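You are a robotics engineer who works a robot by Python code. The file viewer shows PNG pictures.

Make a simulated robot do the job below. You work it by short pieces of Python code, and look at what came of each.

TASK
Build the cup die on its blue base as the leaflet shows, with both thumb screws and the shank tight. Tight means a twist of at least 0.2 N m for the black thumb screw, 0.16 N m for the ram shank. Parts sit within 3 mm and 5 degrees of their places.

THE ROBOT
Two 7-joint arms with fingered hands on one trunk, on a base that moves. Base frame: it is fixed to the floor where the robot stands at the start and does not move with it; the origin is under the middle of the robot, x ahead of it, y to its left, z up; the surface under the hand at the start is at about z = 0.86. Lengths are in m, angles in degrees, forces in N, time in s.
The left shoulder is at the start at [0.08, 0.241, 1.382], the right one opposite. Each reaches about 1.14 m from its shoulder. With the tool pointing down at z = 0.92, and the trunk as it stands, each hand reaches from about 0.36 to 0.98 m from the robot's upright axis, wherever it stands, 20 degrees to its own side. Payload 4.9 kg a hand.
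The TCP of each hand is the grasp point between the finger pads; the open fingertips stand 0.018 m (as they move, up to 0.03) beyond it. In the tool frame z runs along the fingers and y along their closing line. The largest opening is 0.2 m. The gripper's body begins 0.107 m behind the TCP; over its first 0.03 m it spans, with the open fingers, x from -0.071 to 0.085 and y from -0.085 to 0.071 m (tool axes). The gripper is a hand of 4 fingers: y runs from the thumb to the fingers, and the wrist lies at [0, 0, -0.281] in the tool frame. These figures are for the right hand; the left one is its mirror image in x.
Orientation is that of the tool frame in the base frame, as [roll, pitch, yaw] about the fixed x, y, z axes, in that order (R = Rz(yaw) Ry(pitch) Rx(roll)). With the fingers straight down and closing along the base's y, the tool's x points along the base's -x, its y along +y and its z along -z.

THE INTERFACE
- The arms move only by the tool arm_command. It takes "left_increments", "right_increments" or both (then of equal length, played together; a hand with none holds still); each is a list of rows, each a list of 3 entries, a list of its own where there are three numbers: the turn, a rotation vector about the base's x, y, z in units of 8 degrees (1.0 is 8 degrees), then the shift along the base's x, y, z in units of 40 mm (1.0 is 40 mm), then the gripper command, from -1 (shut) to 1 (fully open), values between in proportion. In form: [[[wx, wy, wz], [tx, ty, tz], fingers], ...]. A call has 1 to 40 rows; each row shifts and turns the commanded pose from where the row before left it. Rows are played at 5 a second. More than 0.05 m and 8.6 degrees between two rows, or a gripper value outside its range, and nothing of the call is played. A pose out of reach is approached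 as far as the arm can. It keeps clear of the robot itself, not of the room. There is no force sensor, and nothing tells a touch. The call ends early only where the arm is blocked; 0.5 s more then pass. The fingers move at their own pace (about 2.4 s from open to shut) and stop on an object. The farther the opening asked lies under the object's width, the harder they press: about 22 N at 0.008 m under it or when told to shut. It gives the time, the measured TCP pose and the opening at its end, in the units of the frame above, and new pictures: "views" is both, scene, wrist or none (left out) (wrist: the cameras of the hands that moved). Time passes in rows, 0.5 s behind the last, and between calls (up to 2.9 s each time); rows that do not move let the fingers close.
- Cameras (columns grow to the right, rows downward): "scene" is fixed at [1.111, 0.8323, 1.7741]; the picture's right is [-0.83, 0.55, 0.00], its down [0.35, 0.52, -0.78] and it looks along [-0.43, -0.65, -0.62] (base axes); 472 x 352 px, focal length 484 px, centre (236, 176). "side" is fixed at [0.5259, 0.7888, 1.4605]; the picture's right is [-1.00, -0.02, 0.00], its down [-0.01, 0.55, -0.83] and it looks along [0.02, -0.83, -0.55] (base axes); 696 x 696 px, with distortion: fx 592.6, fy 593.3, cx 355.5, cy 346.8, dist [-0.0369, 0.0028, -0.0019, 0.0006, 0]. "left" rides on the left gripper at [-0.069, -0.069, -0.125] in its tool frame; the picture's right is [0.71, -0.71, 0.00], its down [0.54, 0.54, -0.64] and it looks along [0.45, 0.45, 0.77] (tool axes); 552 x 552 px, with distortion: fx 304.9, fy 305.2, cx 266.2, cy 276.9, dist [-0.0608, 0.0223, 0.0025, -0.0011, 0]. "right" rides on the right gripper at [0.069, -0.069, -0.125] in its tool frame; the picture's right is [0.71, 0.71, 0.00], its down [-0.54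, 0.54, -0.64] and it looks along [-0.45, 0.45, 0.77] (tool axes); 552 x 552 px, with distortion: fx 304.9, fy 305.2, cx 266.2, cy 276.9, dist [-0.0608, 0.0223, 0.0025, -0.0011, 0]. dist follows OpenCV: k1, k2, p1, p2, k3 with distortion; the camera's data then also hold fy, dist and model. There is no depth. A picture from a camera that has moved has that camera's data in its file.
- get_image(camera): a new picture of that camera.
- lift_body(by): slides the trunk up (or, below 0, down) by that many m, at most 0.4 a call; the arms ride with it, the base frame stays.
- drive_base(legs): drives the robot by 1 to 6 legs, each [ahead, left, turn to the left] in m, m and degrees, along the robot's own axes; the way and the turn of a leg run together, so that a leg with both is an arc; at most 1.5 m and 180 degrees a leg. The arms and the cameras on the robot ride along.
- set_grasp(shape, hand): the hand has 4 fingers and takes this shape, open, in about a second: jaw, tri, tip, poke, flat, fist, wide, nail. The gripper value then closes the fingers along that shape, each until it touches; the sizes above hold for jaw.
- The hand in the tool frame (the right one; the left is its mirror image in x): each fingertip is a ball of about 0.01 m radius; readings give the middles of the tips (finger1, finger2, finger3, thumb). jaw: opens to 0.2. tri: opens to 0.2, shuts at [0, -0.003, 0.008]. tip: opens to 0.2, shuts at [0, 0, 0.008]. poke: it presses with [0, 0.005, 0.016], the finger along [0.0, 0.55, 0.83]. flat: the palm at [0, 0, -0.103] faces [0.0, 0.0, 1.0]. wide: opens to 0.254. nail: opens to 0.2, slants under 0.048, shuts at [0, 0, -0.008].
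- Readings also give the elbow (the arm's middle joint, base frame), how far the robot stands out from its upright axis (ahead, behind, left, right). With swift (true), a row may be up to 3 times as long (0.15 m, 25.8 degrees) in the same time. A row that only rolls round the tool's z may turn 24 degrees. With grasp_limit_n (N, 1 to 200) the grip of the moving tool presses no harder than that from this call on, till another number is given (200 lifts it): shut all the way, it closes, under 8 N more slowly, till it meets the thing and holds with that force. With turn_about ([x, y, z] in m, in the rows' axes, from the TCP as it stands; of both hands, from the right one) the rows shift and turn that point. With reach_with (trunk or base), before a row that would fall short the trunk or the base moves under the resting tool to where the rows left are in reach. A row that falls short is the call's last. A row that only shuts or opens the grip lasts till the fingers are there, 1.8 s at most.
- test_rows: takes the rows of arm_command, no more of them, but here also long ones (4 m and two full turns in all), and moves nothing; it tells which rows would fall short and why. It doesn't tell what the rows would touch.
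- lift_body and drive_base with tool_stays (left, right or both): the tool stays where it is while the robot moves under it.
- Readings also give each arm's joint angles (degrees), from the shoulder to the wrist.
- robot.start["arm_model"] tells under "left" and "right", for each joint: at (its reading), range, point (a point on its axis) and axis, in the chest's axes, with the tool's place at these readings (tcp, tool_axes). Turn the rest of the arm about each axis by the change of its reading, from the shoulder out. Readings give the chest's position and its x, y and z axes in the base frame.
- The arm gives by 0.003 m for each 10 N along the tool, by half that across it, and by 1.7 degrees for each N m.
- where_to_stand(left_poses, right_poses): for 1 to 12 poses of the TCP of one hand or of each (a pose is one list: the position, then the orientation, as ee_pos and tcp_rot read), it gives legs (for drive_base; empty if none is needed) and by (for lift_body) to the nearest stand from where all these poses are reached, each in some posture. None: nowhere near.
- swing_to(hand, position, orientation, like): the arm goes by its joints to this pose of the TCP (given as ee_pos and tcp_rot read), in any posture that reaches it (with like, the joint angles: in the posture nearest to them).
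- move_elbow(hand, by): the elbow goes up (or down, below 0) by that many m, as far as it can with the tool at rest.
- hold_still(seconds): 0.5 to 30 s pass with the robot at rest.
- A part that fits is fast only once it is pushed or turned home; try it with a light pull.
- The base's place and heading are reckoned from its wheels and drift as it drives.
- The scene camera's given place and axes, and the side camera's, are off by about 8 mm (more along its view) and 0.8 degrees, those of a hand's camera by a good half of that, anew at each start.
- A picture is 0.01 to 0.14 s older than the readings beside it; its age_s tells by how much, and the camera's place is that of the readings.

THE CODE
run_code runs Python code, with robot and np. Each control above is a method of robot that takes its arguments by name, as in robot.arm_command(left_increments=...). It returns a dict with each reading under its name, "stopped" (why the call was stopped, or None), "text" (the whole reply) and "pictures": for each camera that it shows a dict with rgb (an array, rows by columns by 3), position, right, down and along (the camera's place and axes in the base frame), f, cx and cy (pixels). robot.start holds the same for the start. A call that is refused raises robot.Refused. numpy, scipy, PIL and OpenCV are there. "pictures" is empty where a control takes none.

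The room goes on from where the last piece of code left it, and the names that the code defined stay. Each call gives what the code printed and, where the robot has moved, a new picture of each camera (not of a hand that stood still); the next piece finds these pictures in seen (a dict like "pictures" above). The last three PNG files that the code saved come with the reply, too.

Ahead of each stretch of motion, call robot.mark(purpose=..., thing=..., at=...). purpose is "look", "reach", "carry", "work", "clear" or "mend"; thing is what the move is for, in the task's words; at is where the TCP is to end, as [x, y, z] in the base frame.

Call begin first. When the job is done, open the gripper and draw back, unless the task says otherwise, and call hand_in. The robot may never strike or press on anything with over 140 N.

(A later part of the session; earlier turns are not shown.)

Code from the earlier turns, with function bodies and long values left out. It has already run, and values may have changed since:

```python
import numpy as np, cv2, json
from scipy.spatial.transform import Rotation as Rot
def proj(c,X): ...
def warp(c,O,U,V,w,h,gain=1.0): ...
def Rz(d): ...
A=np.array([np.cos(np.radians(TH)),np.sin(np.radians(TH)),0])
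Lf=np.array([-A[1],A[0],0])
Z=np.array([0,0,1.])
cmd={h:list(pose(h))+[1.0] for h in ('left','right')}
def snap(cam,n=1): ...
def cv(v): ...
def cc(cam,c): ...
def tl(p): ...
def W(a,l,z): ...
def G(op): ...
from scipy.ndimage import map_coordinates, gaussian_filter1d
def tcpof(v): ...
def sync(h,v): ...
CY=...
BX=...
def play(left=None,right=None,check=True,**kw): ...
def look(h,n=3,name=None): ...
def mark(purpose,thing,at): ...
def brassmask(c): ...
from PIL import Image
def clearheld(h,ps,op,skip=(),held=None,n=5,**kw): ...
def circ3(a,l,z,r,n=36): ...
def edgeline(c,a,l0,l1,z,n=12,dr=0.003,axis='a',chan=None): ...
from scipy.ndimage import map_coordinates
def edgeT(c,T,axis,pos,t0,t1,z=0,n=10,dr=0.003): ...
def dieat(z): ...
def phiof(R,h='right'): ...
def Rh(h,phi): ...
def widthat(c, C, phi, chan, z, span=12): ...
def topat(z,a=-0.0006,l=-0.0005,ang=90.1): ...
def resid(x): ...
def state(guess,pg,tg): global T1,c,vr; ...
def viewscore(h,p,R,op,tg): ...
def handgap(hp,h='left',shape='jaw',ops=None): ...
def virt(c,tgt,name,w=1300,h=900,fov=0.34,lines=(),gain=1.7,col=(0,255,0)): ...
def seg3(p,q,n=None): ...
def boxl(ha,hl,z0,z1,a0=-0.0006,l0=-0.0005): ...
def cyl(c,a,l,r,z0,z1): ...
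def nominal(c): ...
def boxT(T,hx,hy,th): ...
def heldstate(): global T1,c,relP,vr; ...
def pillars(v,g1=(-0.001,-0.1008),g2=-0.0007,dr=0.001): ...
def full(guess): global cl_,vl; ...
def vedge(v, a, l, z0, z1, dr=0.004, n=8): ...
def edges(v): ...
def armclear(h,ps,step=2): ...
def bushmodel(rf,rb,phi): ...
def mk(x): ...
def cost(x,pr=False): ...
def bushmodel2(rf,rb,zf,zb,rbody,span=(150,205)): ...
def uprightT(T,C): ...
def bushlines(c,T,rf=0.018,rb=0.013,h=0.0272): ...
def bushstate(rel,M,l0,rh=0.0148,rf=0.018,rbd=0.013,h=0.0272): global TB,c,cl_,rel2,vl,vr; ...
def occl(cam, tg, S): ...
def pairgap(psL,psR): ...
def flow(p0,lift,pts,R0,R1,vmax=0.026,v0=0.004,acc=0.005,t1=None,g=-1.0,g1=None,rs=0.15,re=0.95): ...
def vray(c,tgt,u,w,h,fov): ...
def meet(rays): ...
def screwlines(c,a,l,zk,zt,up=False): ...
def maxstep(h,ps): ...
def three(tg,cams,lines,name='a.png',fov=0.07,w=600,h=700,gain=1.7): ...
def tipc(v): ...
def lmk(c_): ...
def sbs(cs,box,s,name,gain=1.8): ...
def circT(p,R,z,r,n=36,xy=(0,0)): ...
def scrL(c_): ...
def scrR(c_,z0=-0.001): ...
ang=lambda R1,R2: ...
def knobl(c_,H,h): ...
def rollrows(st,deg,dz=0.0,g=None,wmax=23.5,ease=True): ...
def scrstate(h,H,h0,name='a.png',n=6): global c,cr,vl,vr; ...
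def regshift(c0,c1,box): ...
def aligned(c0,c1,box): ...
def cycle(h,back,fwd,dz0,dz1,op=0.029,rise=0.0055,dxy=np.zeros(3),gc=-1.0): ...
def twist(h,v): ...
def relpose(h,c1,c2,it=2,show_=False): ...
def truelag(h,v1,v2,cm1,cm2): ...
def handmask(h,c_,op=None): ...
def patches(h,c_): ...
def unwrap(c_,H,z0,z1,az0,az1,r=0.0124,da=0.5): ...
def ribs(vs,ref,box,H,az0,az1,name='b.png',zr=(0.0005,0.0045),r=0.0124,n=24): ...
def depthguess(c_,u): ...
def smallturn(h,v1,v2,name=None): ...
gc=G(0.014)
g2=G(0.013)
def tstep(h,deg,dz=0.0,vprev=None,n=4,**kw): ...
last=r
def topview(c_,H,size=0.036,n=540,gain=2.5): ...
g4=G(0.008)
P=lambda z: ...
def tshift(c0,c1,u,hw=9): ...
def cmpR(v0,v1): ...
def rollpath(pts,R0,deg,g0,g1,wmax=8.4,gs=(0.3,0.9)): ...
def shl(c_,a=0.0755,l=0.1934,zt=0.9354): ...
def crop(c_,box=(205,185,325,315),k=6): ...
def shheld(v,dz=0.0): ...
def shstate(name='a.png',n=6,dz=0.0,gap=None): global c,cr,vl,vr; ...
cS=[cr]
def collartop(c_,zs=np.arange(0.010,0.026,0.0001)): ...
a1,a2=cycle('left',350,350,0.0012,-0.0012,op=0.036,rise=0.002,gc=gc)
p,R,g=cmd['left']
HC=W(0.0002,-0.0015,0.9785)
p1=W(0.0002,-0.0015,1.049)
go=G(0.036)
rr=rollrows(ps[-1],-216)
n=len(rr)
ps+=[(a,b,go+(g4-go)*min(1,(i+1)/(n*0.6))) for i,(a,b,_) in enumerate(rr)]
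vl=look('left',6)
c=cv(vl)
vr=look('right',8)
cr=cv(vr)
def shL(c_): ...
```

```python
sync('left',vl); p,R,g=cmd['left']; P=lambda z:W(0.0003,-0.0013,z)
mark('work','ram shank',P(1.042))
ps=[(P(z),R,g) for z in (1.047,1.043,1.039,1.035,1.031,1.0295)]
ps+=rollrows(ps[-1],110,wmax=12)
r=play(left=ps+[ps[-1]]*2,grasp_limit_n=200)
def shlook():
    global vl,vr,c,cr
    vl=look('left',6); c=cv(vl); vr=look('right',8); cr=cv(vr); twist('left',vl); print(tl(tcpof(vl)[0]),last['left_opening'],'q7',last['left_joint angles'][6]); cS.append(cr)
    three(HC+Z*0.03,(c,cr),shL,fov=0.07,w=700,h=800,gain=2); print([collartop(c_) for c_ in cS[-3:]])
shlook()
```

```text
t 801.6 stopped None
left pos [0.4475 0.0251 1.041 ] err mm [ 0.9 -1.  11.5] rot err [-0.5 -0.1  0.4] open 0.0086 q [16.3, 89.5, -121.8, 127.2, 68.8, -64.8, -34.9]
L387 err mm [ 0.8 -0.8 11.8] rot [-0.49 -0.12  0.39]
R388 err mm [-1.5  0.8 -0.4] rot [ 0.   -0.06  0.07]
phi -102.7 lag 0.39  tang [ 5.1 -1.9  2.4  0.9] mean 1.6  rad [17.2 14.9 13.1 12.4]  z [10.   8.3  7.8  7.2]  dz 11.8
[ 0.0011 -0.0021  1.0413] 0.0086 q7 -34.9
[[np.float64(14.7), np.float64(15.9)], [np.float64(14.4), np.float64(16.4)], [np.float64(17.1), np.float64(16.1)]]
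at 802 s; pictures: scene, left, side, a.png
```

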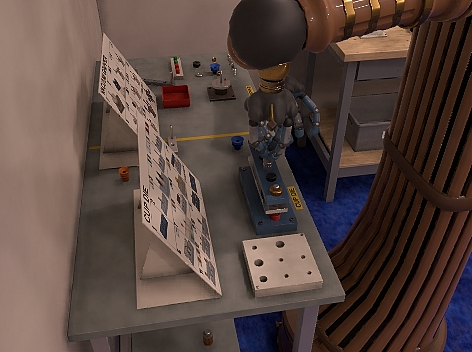

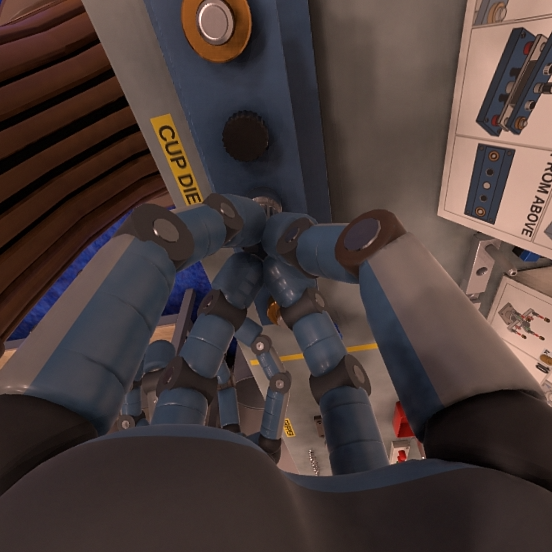

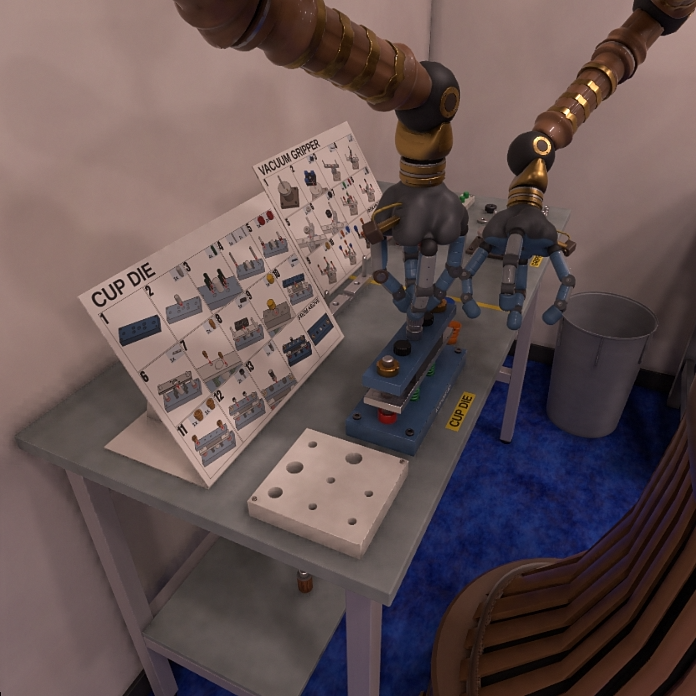

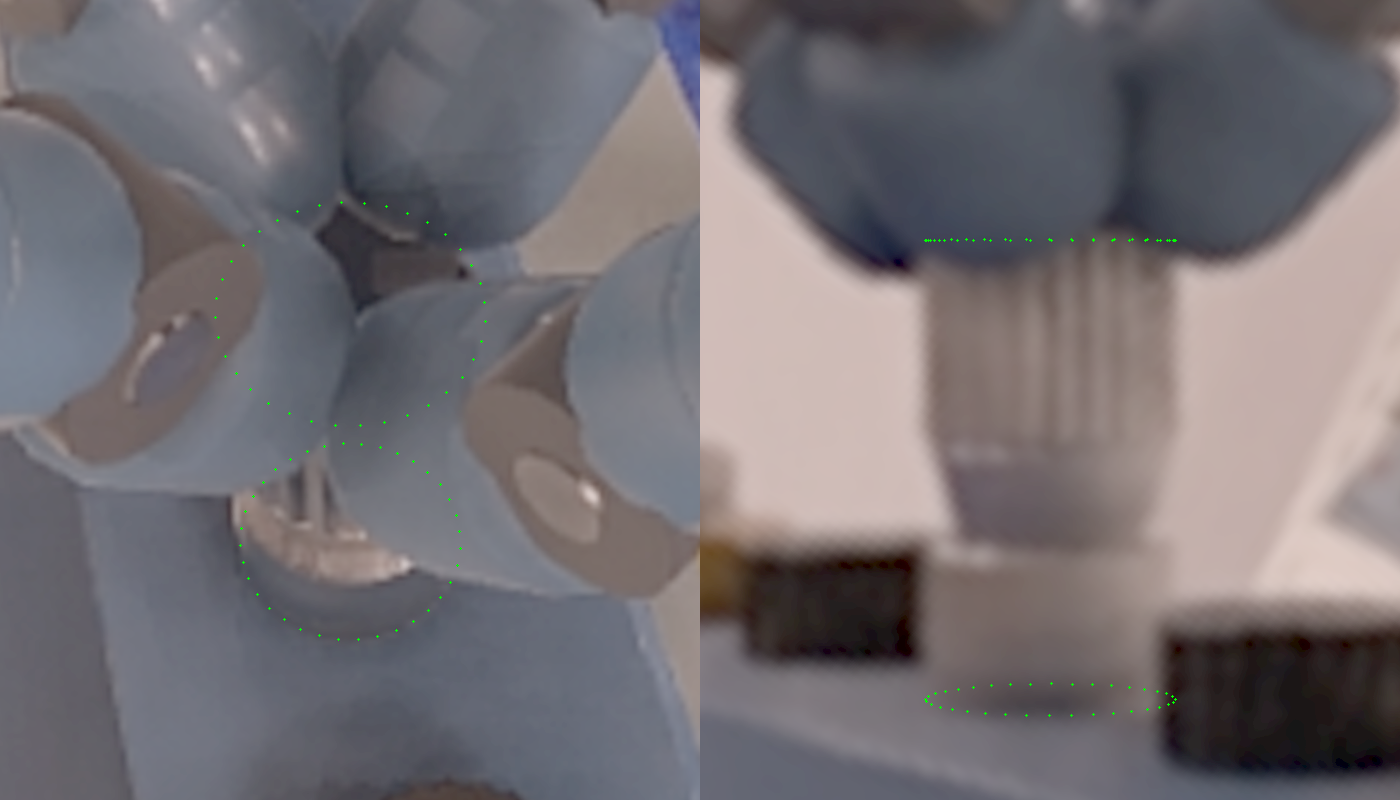

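```python
print(last['time'],tl(cmd['left'][0]),phiof(cmd['left'][1],'left'),last["left joints allow a turn about the tool's z of"])
def ribprof(c_,z0=0.029,z1=0.040,an=np.arange(-60,60.01,0.5)):
    d=c_['position']-HC; a0=np.arctan2(d[1],d[0]); img=c_['rgb'].astype(float).mean(2)
    th=a0+np.radians(an); zs=np.linspace(z0,z1,23)
    # centre from the two silhouette edges
    dd=np.array([np.cos(a0),np.sin(a0),0]); rr=np.cross(Z,dd); ss=np.linspace(-0.018,0.018,361)
    uv=proj(c_,HC+rr*ss[:,None,None]+Z*zs[None,:,None]); v=map_coordinates(img,[uv[...,1],uv[...,0]],order=3).mean(1); gr=gaussian_filter1d(v,3,order=1)
    e0=ss[:110][gr[:110].argmin()]; e1=ss[250:][gr[250:].argmax()]; off=(e0+e1)/2
    Pp=HC+rr*off+0.0125*np.stack([np.cos(th),np.sin(th),0*th],1)[:,None,:]+Z*zs[None,:,None]
    uv=proj(c_,Pp); v=map_coordinates(img,[uv[...,1],uv[...,0]],order=3).mean(1)
    hp=v-gaussian_filter1d(v,20); w=np.exp(-(an/30)**2); F=(hp*w*np.exp(-2j*np.pi*an/15)).sum()
    return an,hp,round(off*1000,2),round(float(-np.angle(F)/2/np.pi*15)%15,1),round(abs(F)/w.sum(),2)
for nm in ('R386','R388'):
    an,hp,off,ph,am=ribprof(cv(nm)); print(nm,'centre off',off,'rib phase',ph,'amp',am)
Image.fromarray(np.hstack([virt(cv(nm),HC+Z*0.024,None,w=600,h=900,fov=0.04,gain=2)[0] for nm in ('R386','R388')])).save('a.png')
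```

```text
801.6 [ 0.0003 -0.0013  1.0295] -103.0553334637176 [150.0, -240.0]
R386 centre off -0.05 rib phase 0.0 amp 2.42
R388 centre off -0.05 rib phase 7.9 amp 2.41
at 802 s; pictures: a.png
```

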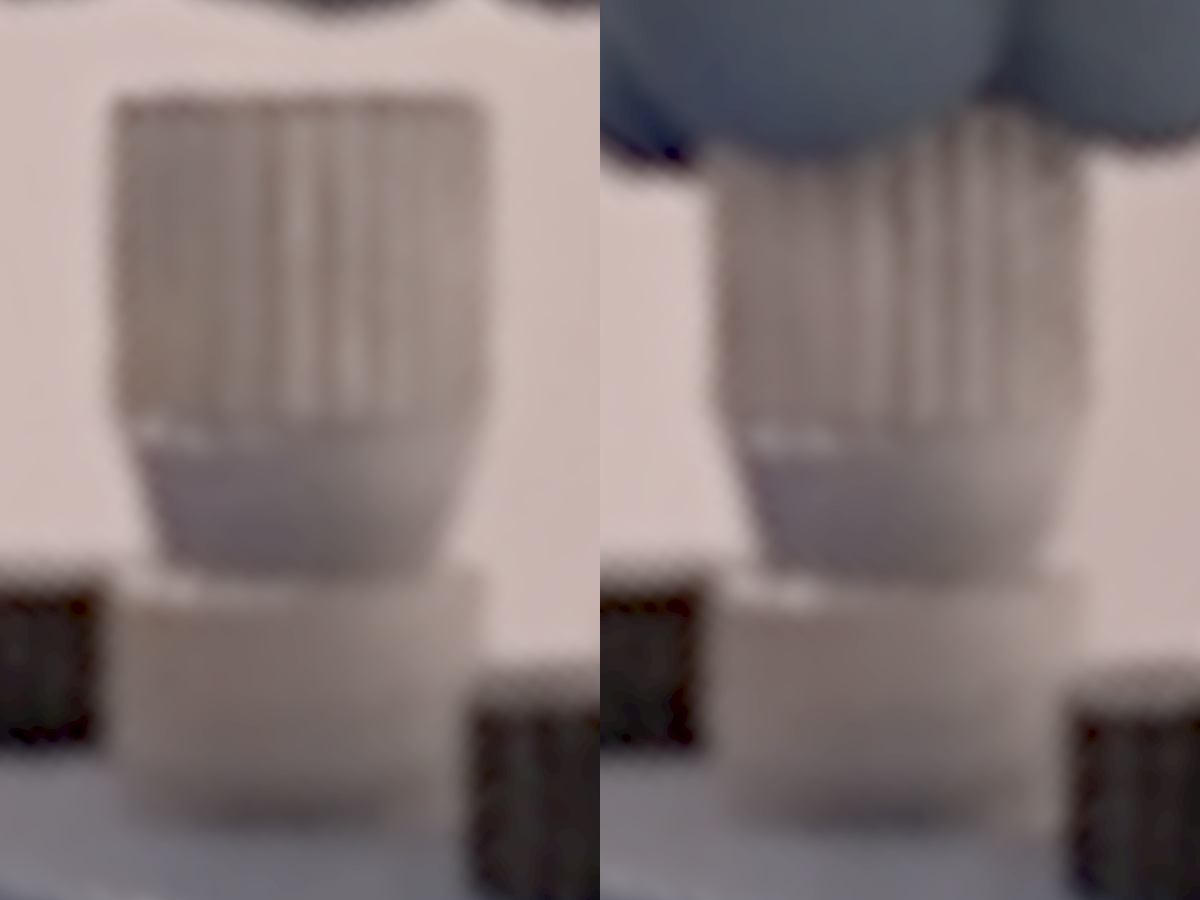

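```python
ps=rollrows(cmd['left'],37,wmax=12)
r=play(left=ps+[ps[-1]]*2,grasp_limit_n=200)
shlook(); print(ribprof(cr)[2:])
```

```text
t 803.3 stopped None
left pos [0.4464 0.026  1.0403] err mm [-0.2 -0.1 10.8] rot err [0.2 0.1 0.1] open 0.0109 q [12.6, 94.7, -125.5, 126.9, 71.2, -58.7, -70.0]
L389 err mm [ 0.2 -0.3 11. ] rot [0.14 0.15 0.11]
R390 err mm [-1.   0.9  0.2] rot [ 0.03 -0.06  0.08]
phi -139.9 lag 0.11  tang [-3.1  1.6 -2.1 -1.1] mean -1.2  rad [13.8 15.5 14.9 14.2]  z [8.7 7.1 7.9 7.7]  dz 11.0
[ 0.0005 -0.0016  1.0405] 0.0109 q7 -70.0
[[np.float64(14.4), np.float64(16.4)], [np.float64(17.1), np.float64(16.1)], [np.float64(17.5), np.float64(16.4)]]
(np.float64(0.4), 8.0, np.float64(2.24))
at 803 s; pictures: scene, left, side, a.png
```

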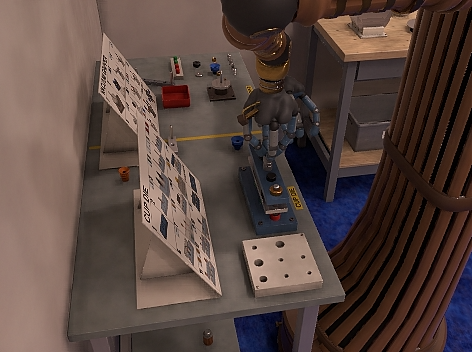

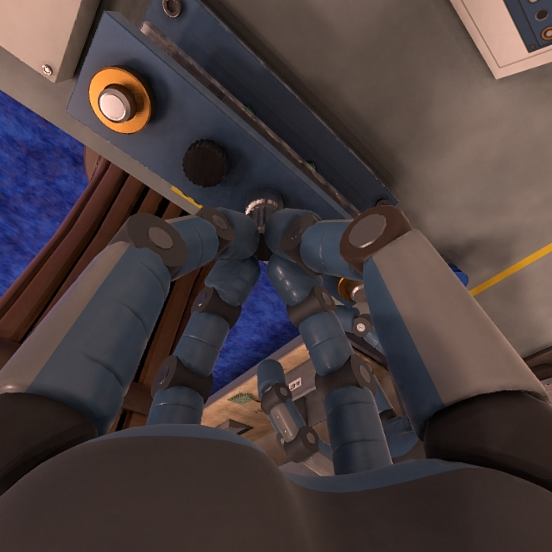

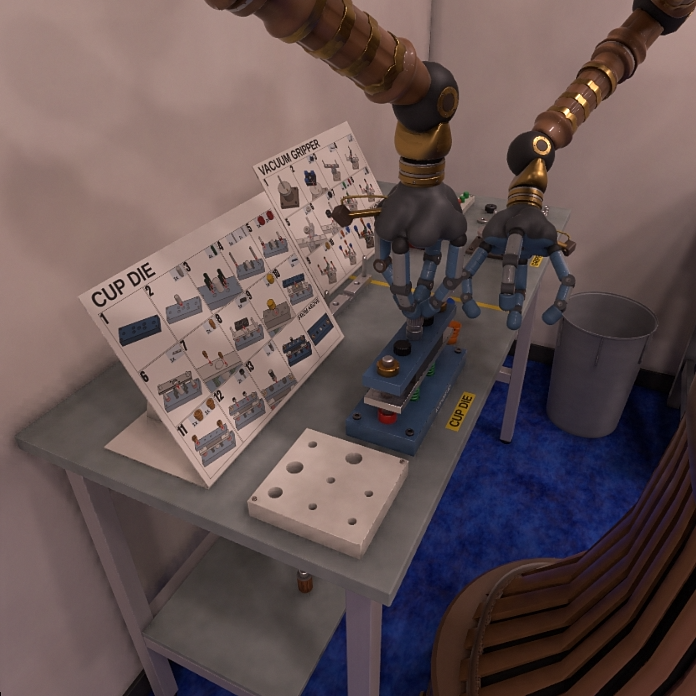

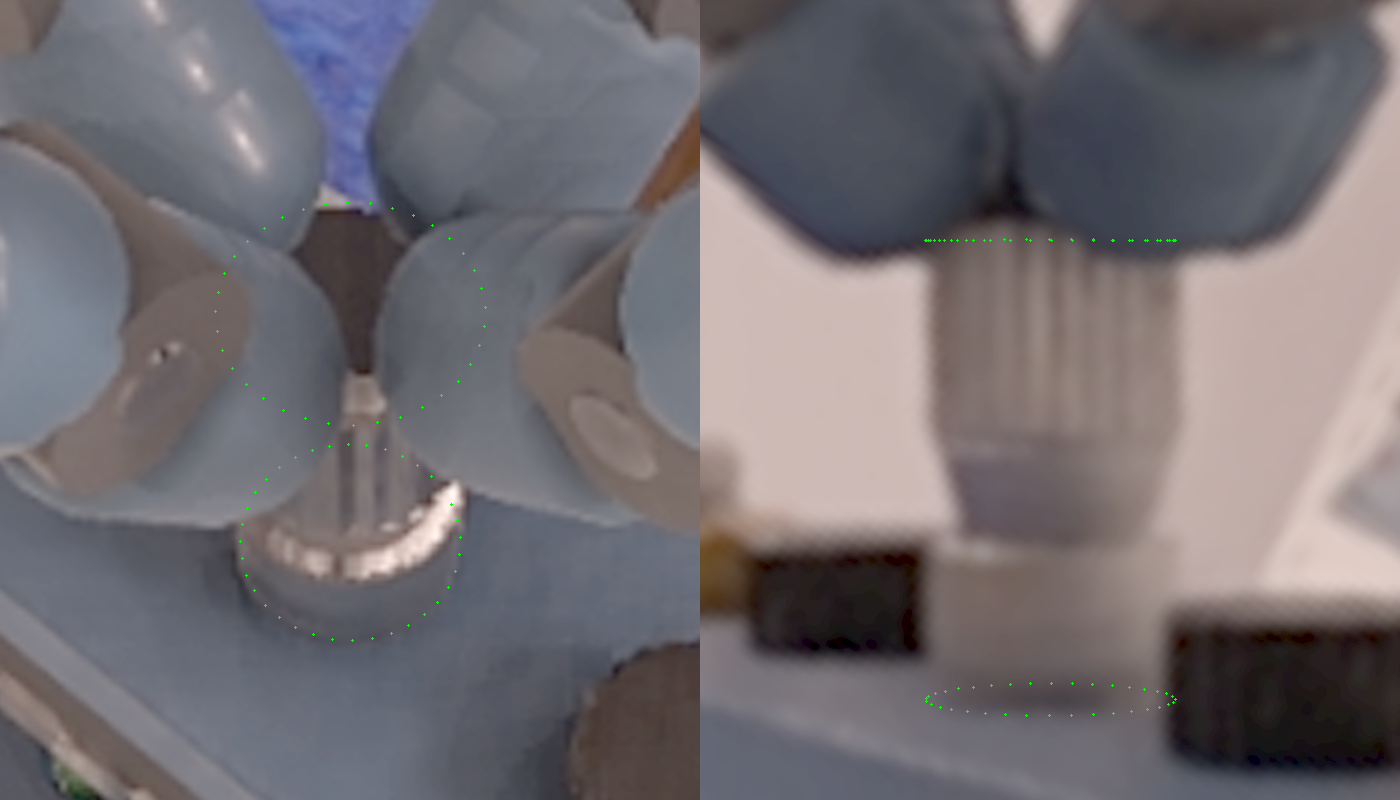

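```python
p,R,g=cmd['left']; P=lambda z:W(0.0003,-0.0014,z); go=G(0.034)
mark('work','ram shank',P(1.022))
ps=[(P(1.035),R,g),(P(1.041),R,g),(P(1.044),R,G(0.02)),(P(1.044),R,go),(P(1.044),R,go),(P(1.039),R,go),(P(1.031),R,go),(P(1.025),R,go),(P(1.0235),R,go),(P(1.0235),R,g2),(P(1.0235),R,g2),(P(1.0205),R,g2)]
r=play(left=ps+[ps[-1]],grasp_limit_n=200)
shlook(); print(ribprof(cr)[2:])
```

```text
t 807.2 stopped None
left pos [0.4469 0.0273 1.0234] err mm [0.3 1.3 2.9] rot err [ 0.3  0.4 -0.1] open 0.0214 q [12.4, 92.8, -126.8, 125.7, 69.2, -58.5, -70.0]
L391 err mm [-0.1  0.9  3.3] rot [ 0.13  0.33 -0.06]
R392 err mm [-0.5  0.8 -0. ] rot [ 0.03 -0.06  0.08]
phi -140.1 lag -0.06  tang [0.1 0.9 0.6 0.1] mean 0.4  rad [19.6 18.9 19.4 19.3]  z [7.  6.2 8.4 6.5]  dz 3.3
[ 0.0002 -0.0005  1.0238] 0.0214 q7 -70.0
[[np.float64(17.1), np.float64(16.1)], [np.float64(17.5), np.float64(16.4)], [np.float64(14.7), np.float64(16.3)]]
(np.float64(-1.2), 1.1, np.float64(0.15))
at 807 s; pictures: scene, left, side, a.png
```

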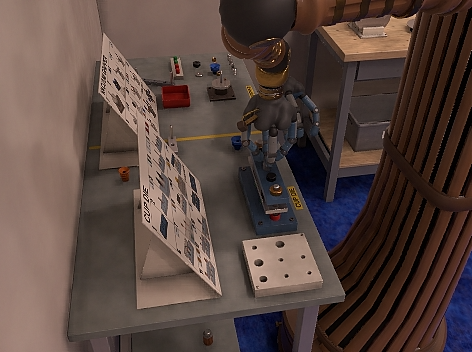

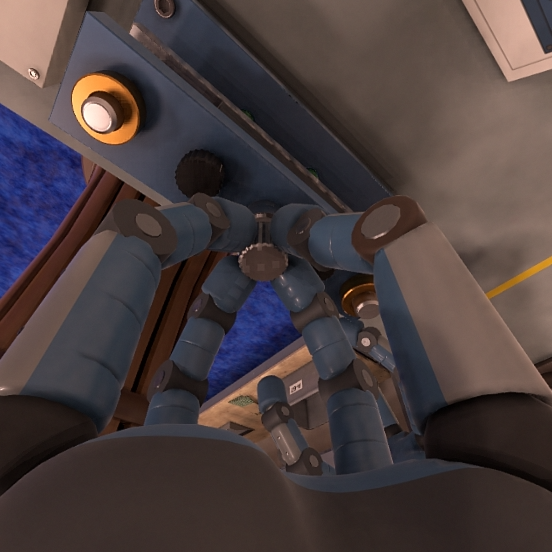

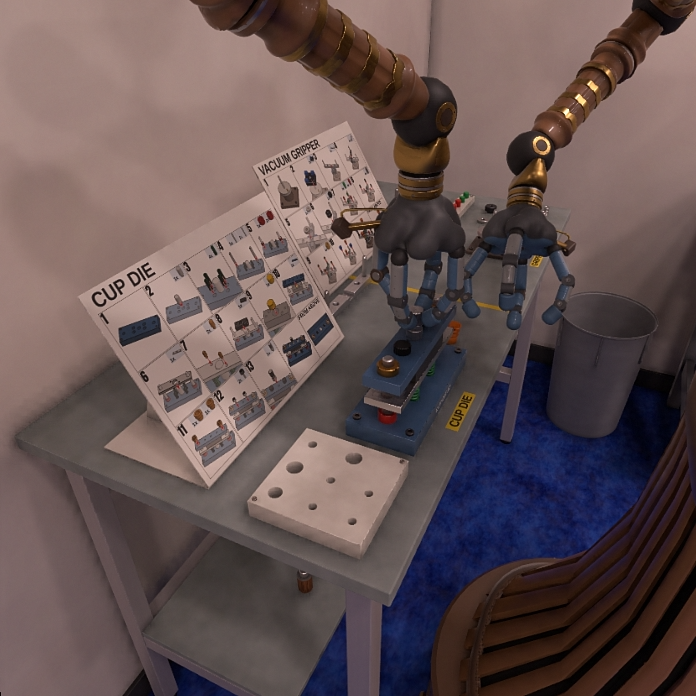

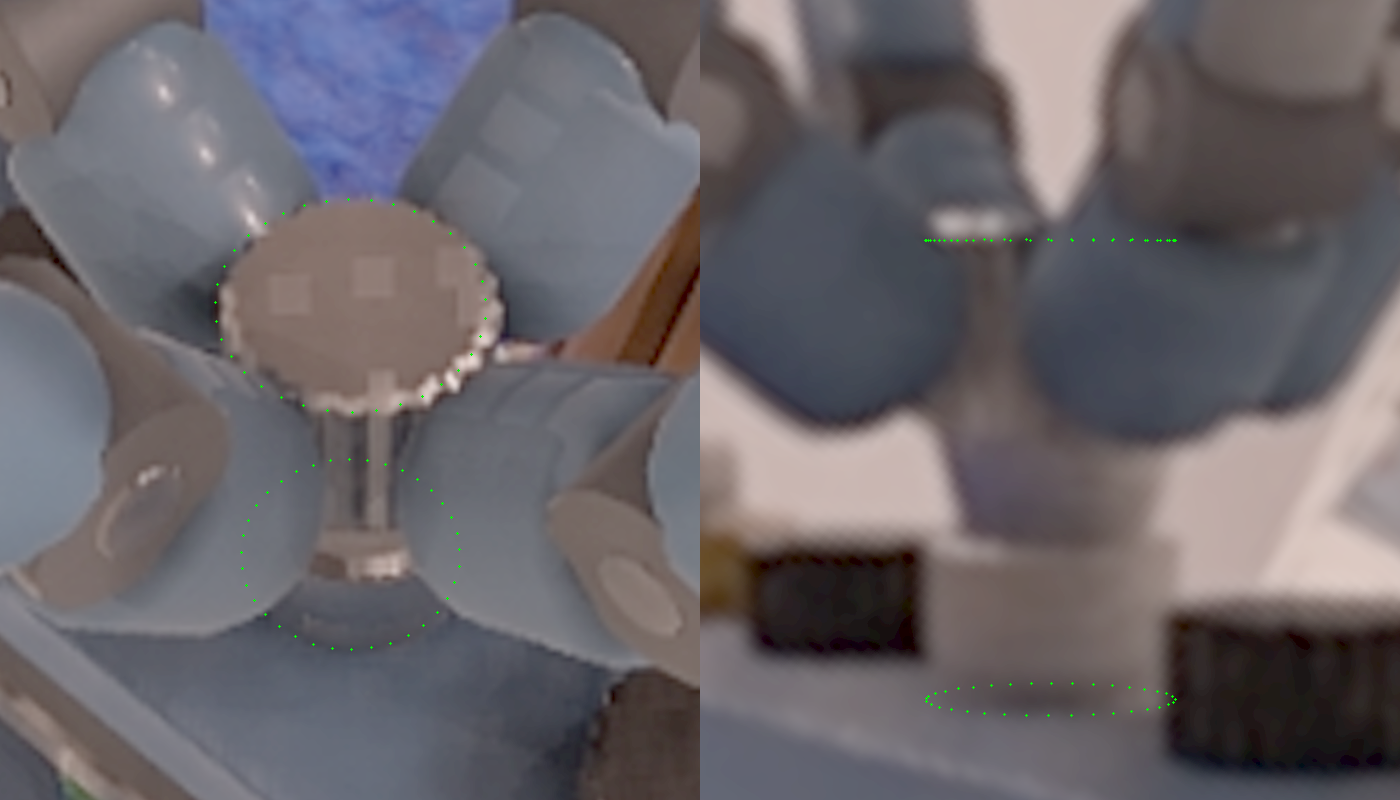

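```python
ps=rollrows(cmd['left'],37,wmax=12)
r=play(left=ps+[ps[-1]]*2,grasp_limit_n=200)
shlook(); vS9=vl
```

```text
t 808.9 stopped None
left pos [0.4471 0.0268 1.023 ] err mm [0.5 0.8 2.5] rot err [0.  0.4 0.6] open 0.0214 q [8.7, 97.5, -130.6, 125.8, 70.5, -52.5, -103.5]
L393 err mm [0.5 0.5 2.7] rot [0.05 0.3  0.64]
R394 err mm [-0.6  0.5 -0.1] rot [ 0.04 -0.06  0.08]
phi -176.4 lag 0.64  tang [-6.2 -6.4 -5.2  0.1] mean -4.4  rad [17.9 18.6 19.5 18. ]  z [6.1 7.2 7.3 7. ]  dz 2.7
[ 0.0008 -0.0009  1.0232] 0.0214 q7 -103.5
[[np.float64(17.5), np.float64(16.4)], [np.float64(14.7), np.float64(16.3)], [np.float64(17.7), np.float64(16.5)]]
at 809 s; pictures: scene, left, side, a.png
```

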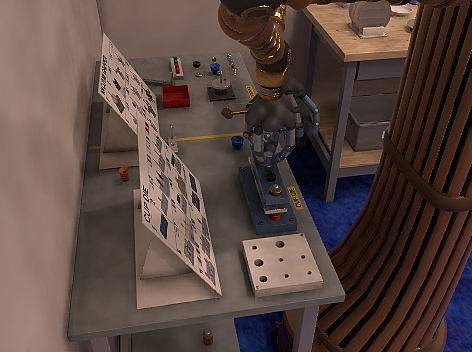

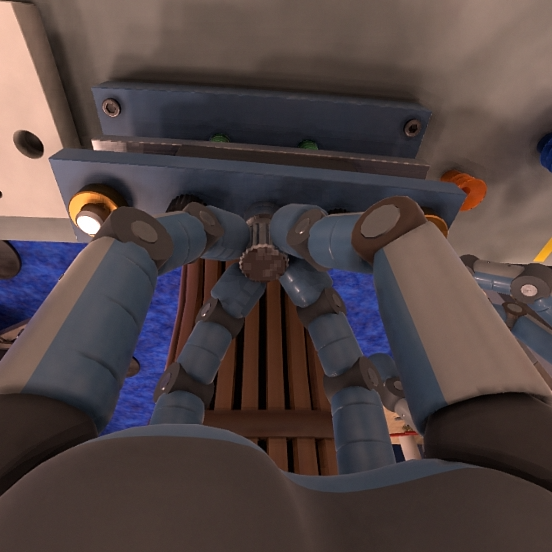

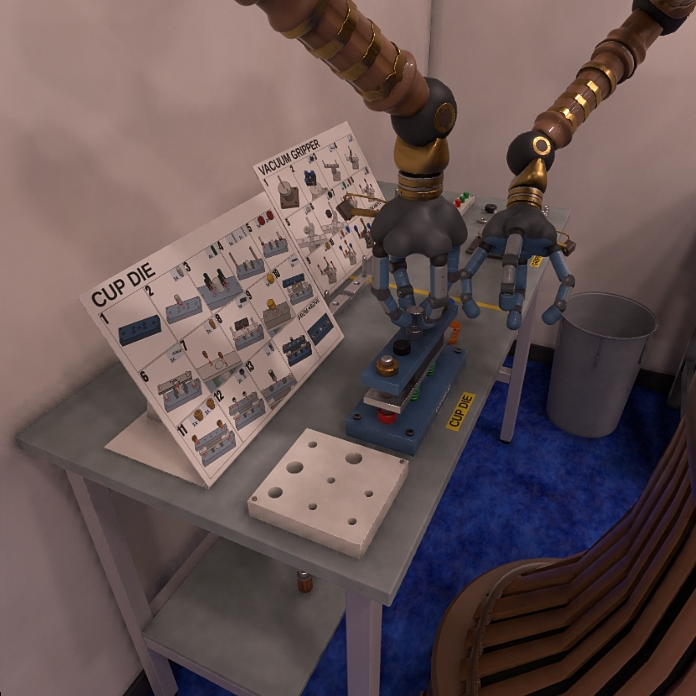

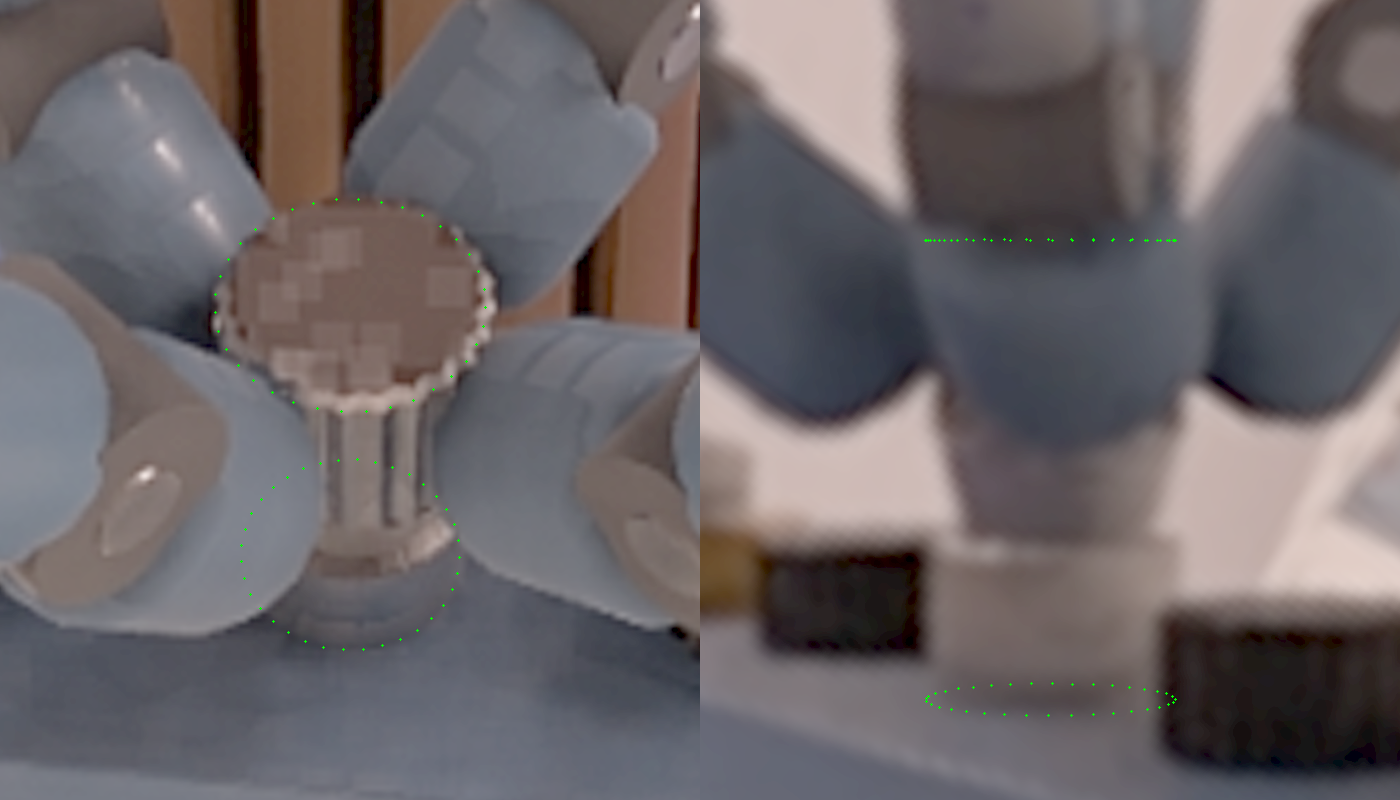

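```python
p,R,g=cmd['left']; go=G(0.045); p1=W(0.0003,-0.0014,1.085)
mark('clear','ram shank',p1)
ps=[(p+Z*0.0015,R,g),(p+Z*0.0015,R,go),(p+Z*0.0015,R,go)]
r=play(left=ps,grasp_limit_n=200)
T=np.array(last['left_fingertips']); print(np.round(np.hypot(T[:,0],T[:,1])*1000,1),last['left_opening'])
assert np.hypot(T[:,0],T[:,1]).min()>0.027
p,R,g=cmd['left']; R1=Rh('left',180)
ps=[(p+(p1-p)*x,Rot.from_rotvec(Rot.from_matrix(R1@R.T).as_rotvec()*x).as_matrix()@R,G(0.045+0.055*max(0,x-0.3)/0.7)) for x in (0.1,0.28,0.52,0.76,0.93,1,1)]
r=play(left=ps)
vl=look('left',8); c=cv(vl); vr=look('right',8); cr=cv(vr); vF1=vl
CY['shank']=(0.0002,-0.0015,0.0125,0.9785,1.026)
print(ribprof(cr)[2:]); cmpR('R386',vr); cmpR('R394',vr)
Image.fromarray(np.clip(c['rgb'][::-1,::-1]*1.5,0,255).astype(np.uint8)).resize((1380,1380),Image.BICUBIC).save('a.png')
print({k:v for k,v in BX.items()})
```

```text
t 810.4 stopped None
left pos [0.4467 0.0275 1.0236] err mm [0.1 1.5 1.6] rot err [ 0.1  0.5 -0.2] open 0.045 q [8.8, 97.7, -130.6, 125.9, 70.6, -52.2, -104.4]
[32.2 32.1 31.9 33.3] 0.045
t 812.3 stopped None
left pos [0.4462 0.0261 1.0856] err mm [-0.4  0.1  0.6] rot err [ 0.1  0.3 -0. ] open 0.0993 q [10.0, 104.7, -125.7, 130.3, 77.8, -53.3, -108.4]
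L395 err mm [-0.  -0.6  0.9] rot [ 0.11  0.27 -0.02]
R396 err mm [-0.4  0.5 -0.1] rot [ 0.04 -0.05  0.07]
(np.float64(0.75), 0.9, np.float64(2.47))
R386 R396 {'label': (array([ 0.22, -0.21], dtype=float32), 0.99), 'base screw': (array([ 0.39, -0.31], dtype=float32), 0.985), 'base screw L': (array([ 0.03, -0.13], dtype=float32), 0.997), 'collar R': (array([ 3.59, -3.77], dtype=float32), 0.838), 'spring': (array([ 0.21, -0.29], dtype=float32), 0.966), 'stripper end': (array([-0.18,  0.09], dtype=float32), 0.992), 'die': (array([-0.87, -0.06], dtype=float32), 0.996), 'plate L end': (array([0.21, 0.42], dtype=float32), 0.981), 'knob R': (array([ 2.92, -2.42], dtype=float32), 0.952), 'bush R': (array([10.3 , -5.72], dtype=float32), 0.766), 'bush L': (array([-0.75,  0.42], dtype=float32), 0.993), 'leaflet': (array([ 0.12, -0.12], dtype=float32), 0.954)}
R394 R396 {'label': (array([0.19, 0.  ], dtype=float32), 0.995), 'base screw': (array([ 0.37, -0.02], dtype=float32), 0.986), 'base screw L': (array([ 0.13, -0.1 ], dtype=float32), 0.998), 'collar R': (array([-0.02,  0.13], dtype=float32), 0.95), 'spring': (array([0.24, 0.02], dtype=float32), 0.977), 'stripper end': (array([ 0.09, -0.03], dtype=float32), 0.999), 'die': (array([ 0.07, -0.  ], dtype=float32), 1.0), 'plate L end': (array([0.08, 0.07], dtype=float32), 0.995), 'knob R': (array([ 2.11, -1.63], dtype=float32), 0.975), 'bush R': (array([ 0.75, -0.84], dtype=float32), 0.979), 'bush L': (array([0.06, 0.07], dtype=float32), 0.997), 'leaflet': (array([0.08, 0.02], dtype=float32), 0.974)}
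{'tray': (0.02, 0.2435, 0.08, 0.0785, 0, 0.8605, 0.889), 'base': (-0.0006, -0.001, 0.054, 0.13, 0, 0.8613, 0.8915), 'table': (0.2, -0.32, 0.31, 0.67, 0, 0.83, 0.8605), 'wall': (0.719, -0.3, 0.2, 2, 0, 0, 2.5), 'strut2': (0.37, -0.31, 0.095, 0.005, 0, np.float64(0.8613370168417211), 1.06), 'bin_n': (np.float64(0.20813039307379344), np.float64(-0.5649943878310313), np.float64(0.04713039307379342), 0.002, 0, np.float64(0.8613370168417211), np.float64(0.8927014903503989)), 'bin_f': (np.float64(0.20813039307379344), np.float64(-0.6599518161729162), np.float64(0.04713039307379342), 0.002, 0, np.float64(0.8613370168417211), np.float64(0.8927014903503989)), 'bin_a': (0.161, np.float64(-0.6124731020019738), 0.002, np.float64(0.04747871417094246), 0, np.float64(0.8613370168417211), np.float64(0.8927014903503989)), 'bin_b': (np.float64(0.25526078614758685), np.float64(-0.6124731020019738), 0.002, np.float64(0.04747871417094246), 0, np.float64(0.8613370168417211), np.float64(0.8927014903503989)), 'grbase': (0.031, -0.631, 0.051, 0.049, 0, 0.8613, 0.87), 'rack': (0.181, -0.865, 0.021, 0.088, 0, 0.8613, 0.882), 'stand1': (0.27, 0.105, 0.0985, 0.208, 0, 0.8605, 0.866), 'sA0': (np.float64(0.30403025), -0.0255, np.float64(0.05403025), 0.003, 0, np.float64(0.86), np.float64(0.885)), 'sA1': (np.float64(0.30024275), -0.0255, np.float64(0.05024275), 0.003, 0, np.float64(0.885), np.float64(0.91)), 'sA2': (np.float64(0.29645525), -0.0255, np.float64(0.046455250000000003), 0.003, 0, np.float64(0.91), np.float64(0.935)), 'sA3': (np.float64(0.29266775), -0.0255, np.float64(0.042667750000000004), 0.003, 0, np.float64(0.935), np.float64(0.9600000000000001)), 'sA4': (np.float64(0.28888024999999995), -0.0255, np.float64(0.03888024999999998), 0.003, 0, np.float64(0.9600000000000001), np.float64(0.9850000000000001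)), 'sA5': (np.float64(0.28509275), -0.0255, np.float64(0.03509274999999998), 0.003, 0, np.float64(0.9850000000000001), np.float64(1.01)), 'sA6': (np.float64(0.28130524999999995), -0.0255, np.float64(0.03130524999999995), 0.003, 0, np.float64(1.0100000000000002), np.float64(1.0350000000000001)), 'sA7': (np.float64(0.27751775), -0.0255, np.float64(0.02751774999999998), 0.003, 0, np.float64(1.0350000000000001), np.float64(1.06)), 'sA8': (np.float64(0.27373024999999995), -0.0255, np.float64(0.02373024999999998), 0.003, 0, np.float64(1.06), np.float64(1.085)), 'sB0': (np.float64(0.30403025), 0.2255, np.float64(0.05403025), 0.003, 0, np.float64(0.86), np.float64(0.885)), 'sB1': (np.float64(0.30024275), 0.2255, np.float64(0.05024275), 0.003, 0, np.float64(0.885), np.float64(0.91)), 'sB2': (np.float64(0.29645525), 0.2255, np.float64(0.046455250000000003), 0.003, 0, np.float64(0.91), np.float64(0.935)), 'sB3': (np.float64(0.29266775), 0.2255, np.float64(0.042667750000000004), 0.003, 0, np.float64(0.935), np.float64(0.9600000000000001)), 'sB4': (np.float64(0.28888024999999995), 0.2255, np.float64(0.03888024999999998), 0.003, 0, np.float64(0.9600000000000001), np.float64(0.9850000000000001)), 'sB5': (np.float64(0.28509275), 0.2255, np.float64(0.03509274999999998), 0.003, 0, np.float64(0.9850000000000001), np.float64(1.01)), 'sB6': (np.float64(0.28130524999999995), 0.2255, np.float64(0.03130524999999995), 0.003, 0, np.float64(1.0100000000000002), np.float64(1.0350000000000001)), 'sB7': (np.float64(0.27751775), 0.2255, np.float64(0.02751774999999998), 0.003, 0, np.float64(1.0350000000000001), np.float64(1.06)), 'sB8': (np.float64(0.27373024999999995), 0.2255, np.float64(0.02373024999999998), 0.003, 0, np.float64(1.06), np.float64(1.085)), 'strip': (-0.0005, -0.001, 0.029, 0.12, 0, 0.923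, 0.9335), 'pinbar': (0.238, -0.25, 0.014, 0.1, 0, 0.86, 0.879), 'die': (-0.0006, -0.0003, 0.028, 0.059, 0, 0.9345, 0.9587), 'topp': (-0.0006, -0.0005, 0.0285, 0.125, 0.8, 0.9587, 0.9788)}
at 812 s; pictures: scene, left, side, a.png
```

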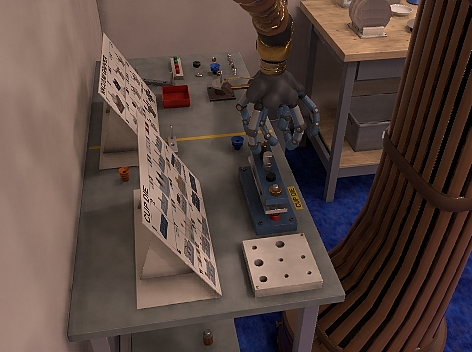

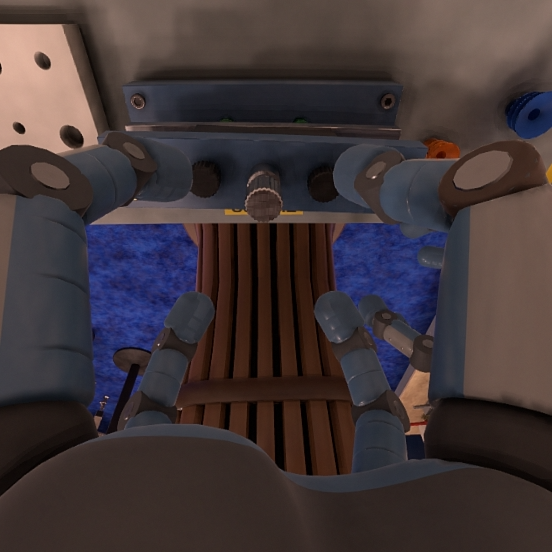

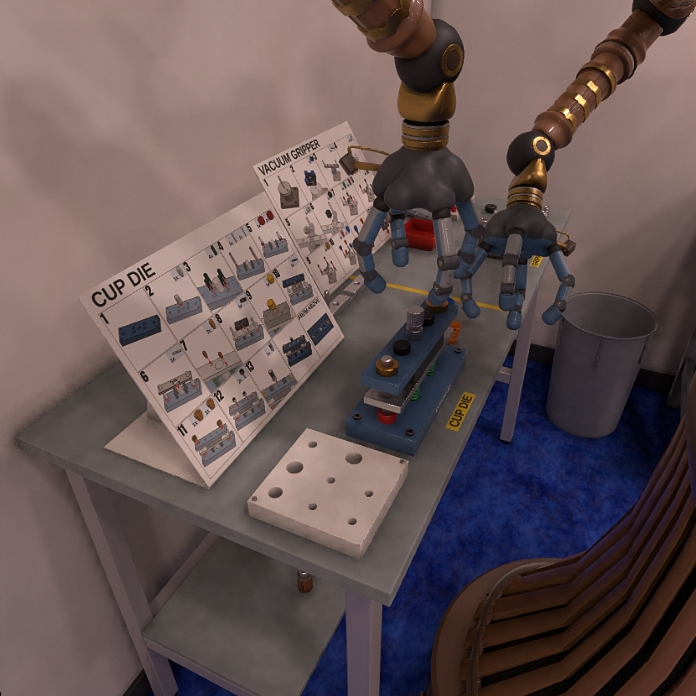

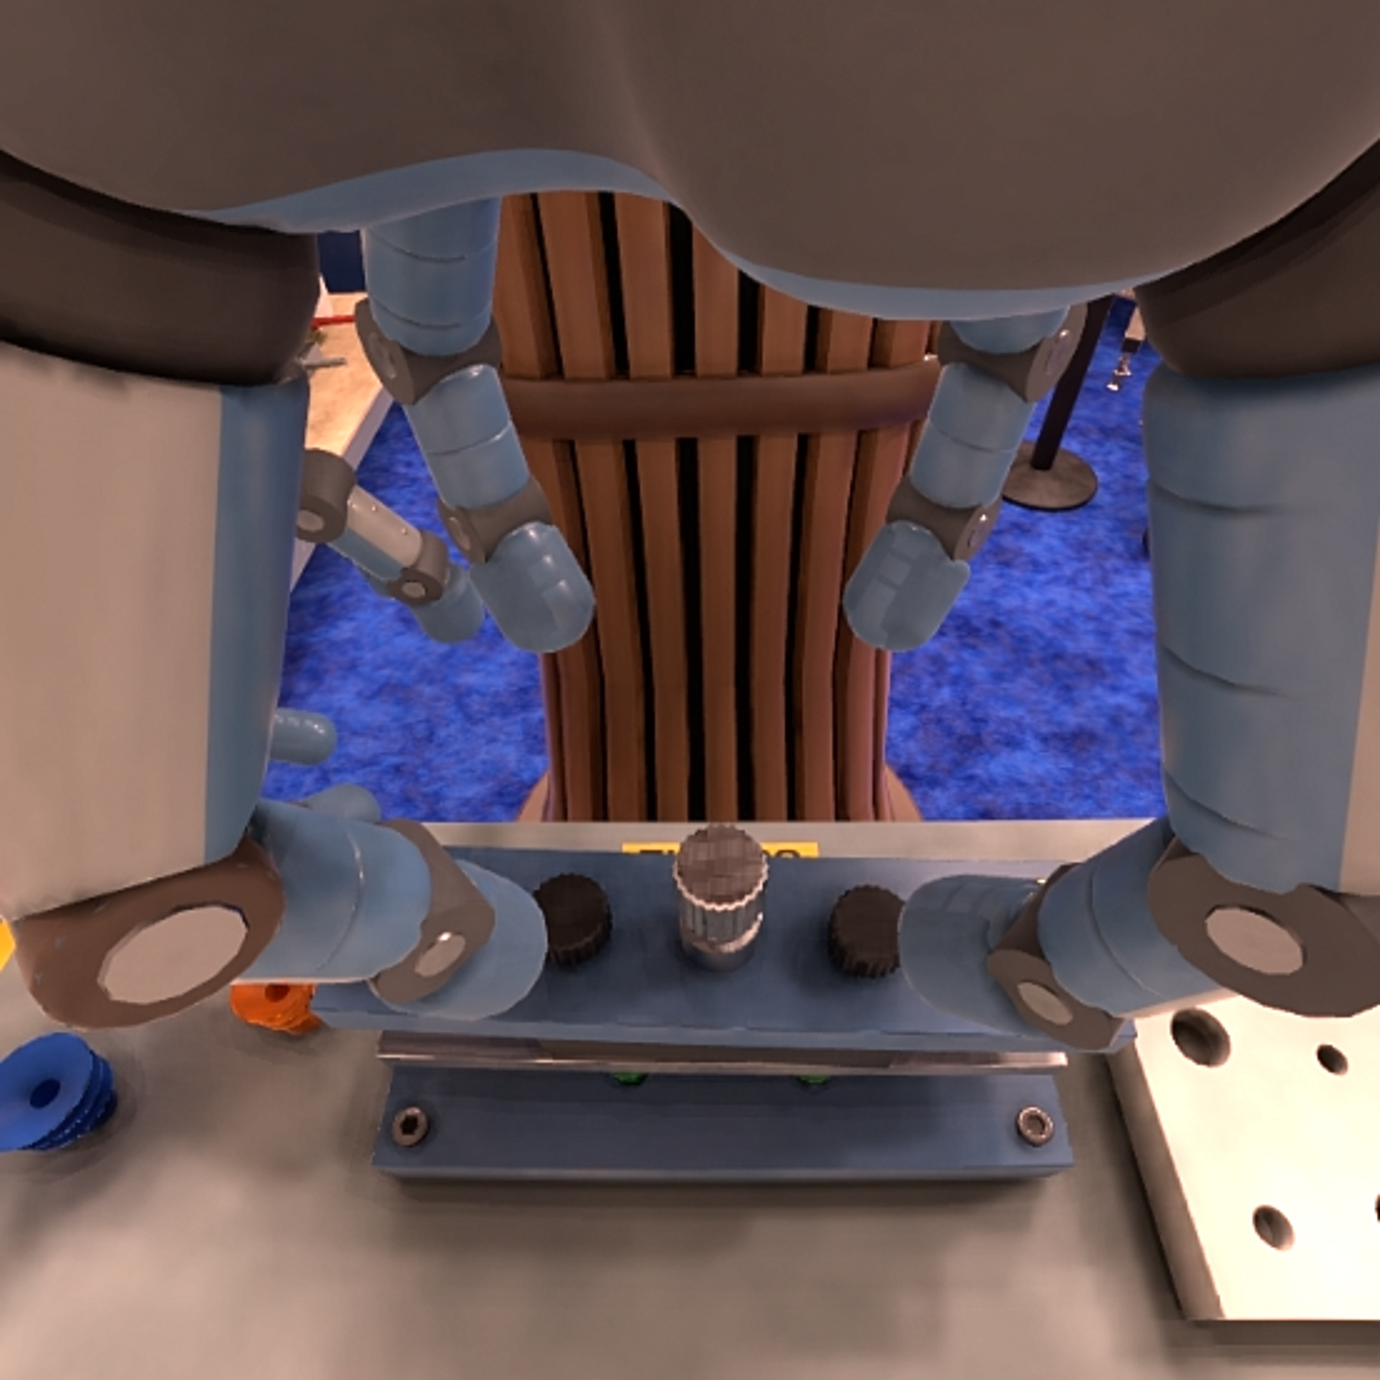

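```python
cs=cc('side',snap('side',10)); csF=cs; c=cv(vF1)
def plan(c_,z,a0=-0.07,a1=0.07,l0=-0.15,l1=0.15,s=0.0002,gain=1.8,marks=True):
    w=int((l1-l0)/s); h=int((a1-a0)/s); im=np.ascontiguousarray(warp(c_,W(a1,l1,z),-Lf*s,-A*s,w,h,gain))
    f=lambda a,l:(int(round((l1-l)/s)),int(round((a1-a)/s)))
    return im,f
def rect(im,f,b,col=(0,255,0)):
    a,l,ha,hl=b[:4]
    for t in np.linspace(-1,1,61):
        for q in ((a+ha,l+hl*t),(a-ha,l+hl*t)): cv2.circle(im,f(*q),1,col,-1)
    for t in np.linspace(-1,1,15):
        for q in ((a+ha*t,l+hl),(a+ha*t,l-hl)): cv2.circle(im,f(*q),1,col,-1)
B0=(-0.0006,-0.001)
out=[]
for z,b in ((0.9785,B0+(0.0285,0.125)),(0.8915,B0+(0.054,0.13))):
    im,f=plan(c,z); rect(im,f,b); out.append(im)
Image.fromarray(np.vstack(out)).save('a.png')
out=[]
for z,b in ((0.9785,B0+(0.0285,0.125)),(0.8915,B0+(0.054,0.13))):
    im,f=plan(cs,z); rect(im,f,b); out.append(im)
Image.fromarray(np.vstack(out)).save('b.png')
def nomL(c_): return [circ3(B0[0],B0[1]+s*0.1,z,r_) for s,rb,rp in ((1,0.016,0.008),(-1,0.018,0.01)) for z,r_ in ((0.989,rb),(0.998,rp))]
Image.fromarray(virt(cs,W(0,0.02,0.95),None,w=1100,h=1100,fov=0.24,lines=nomL(cs),gain=1.9)[0]).save('c.png')
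```

```text
at 812 s; pictures: a.png, b.png, c.png
```

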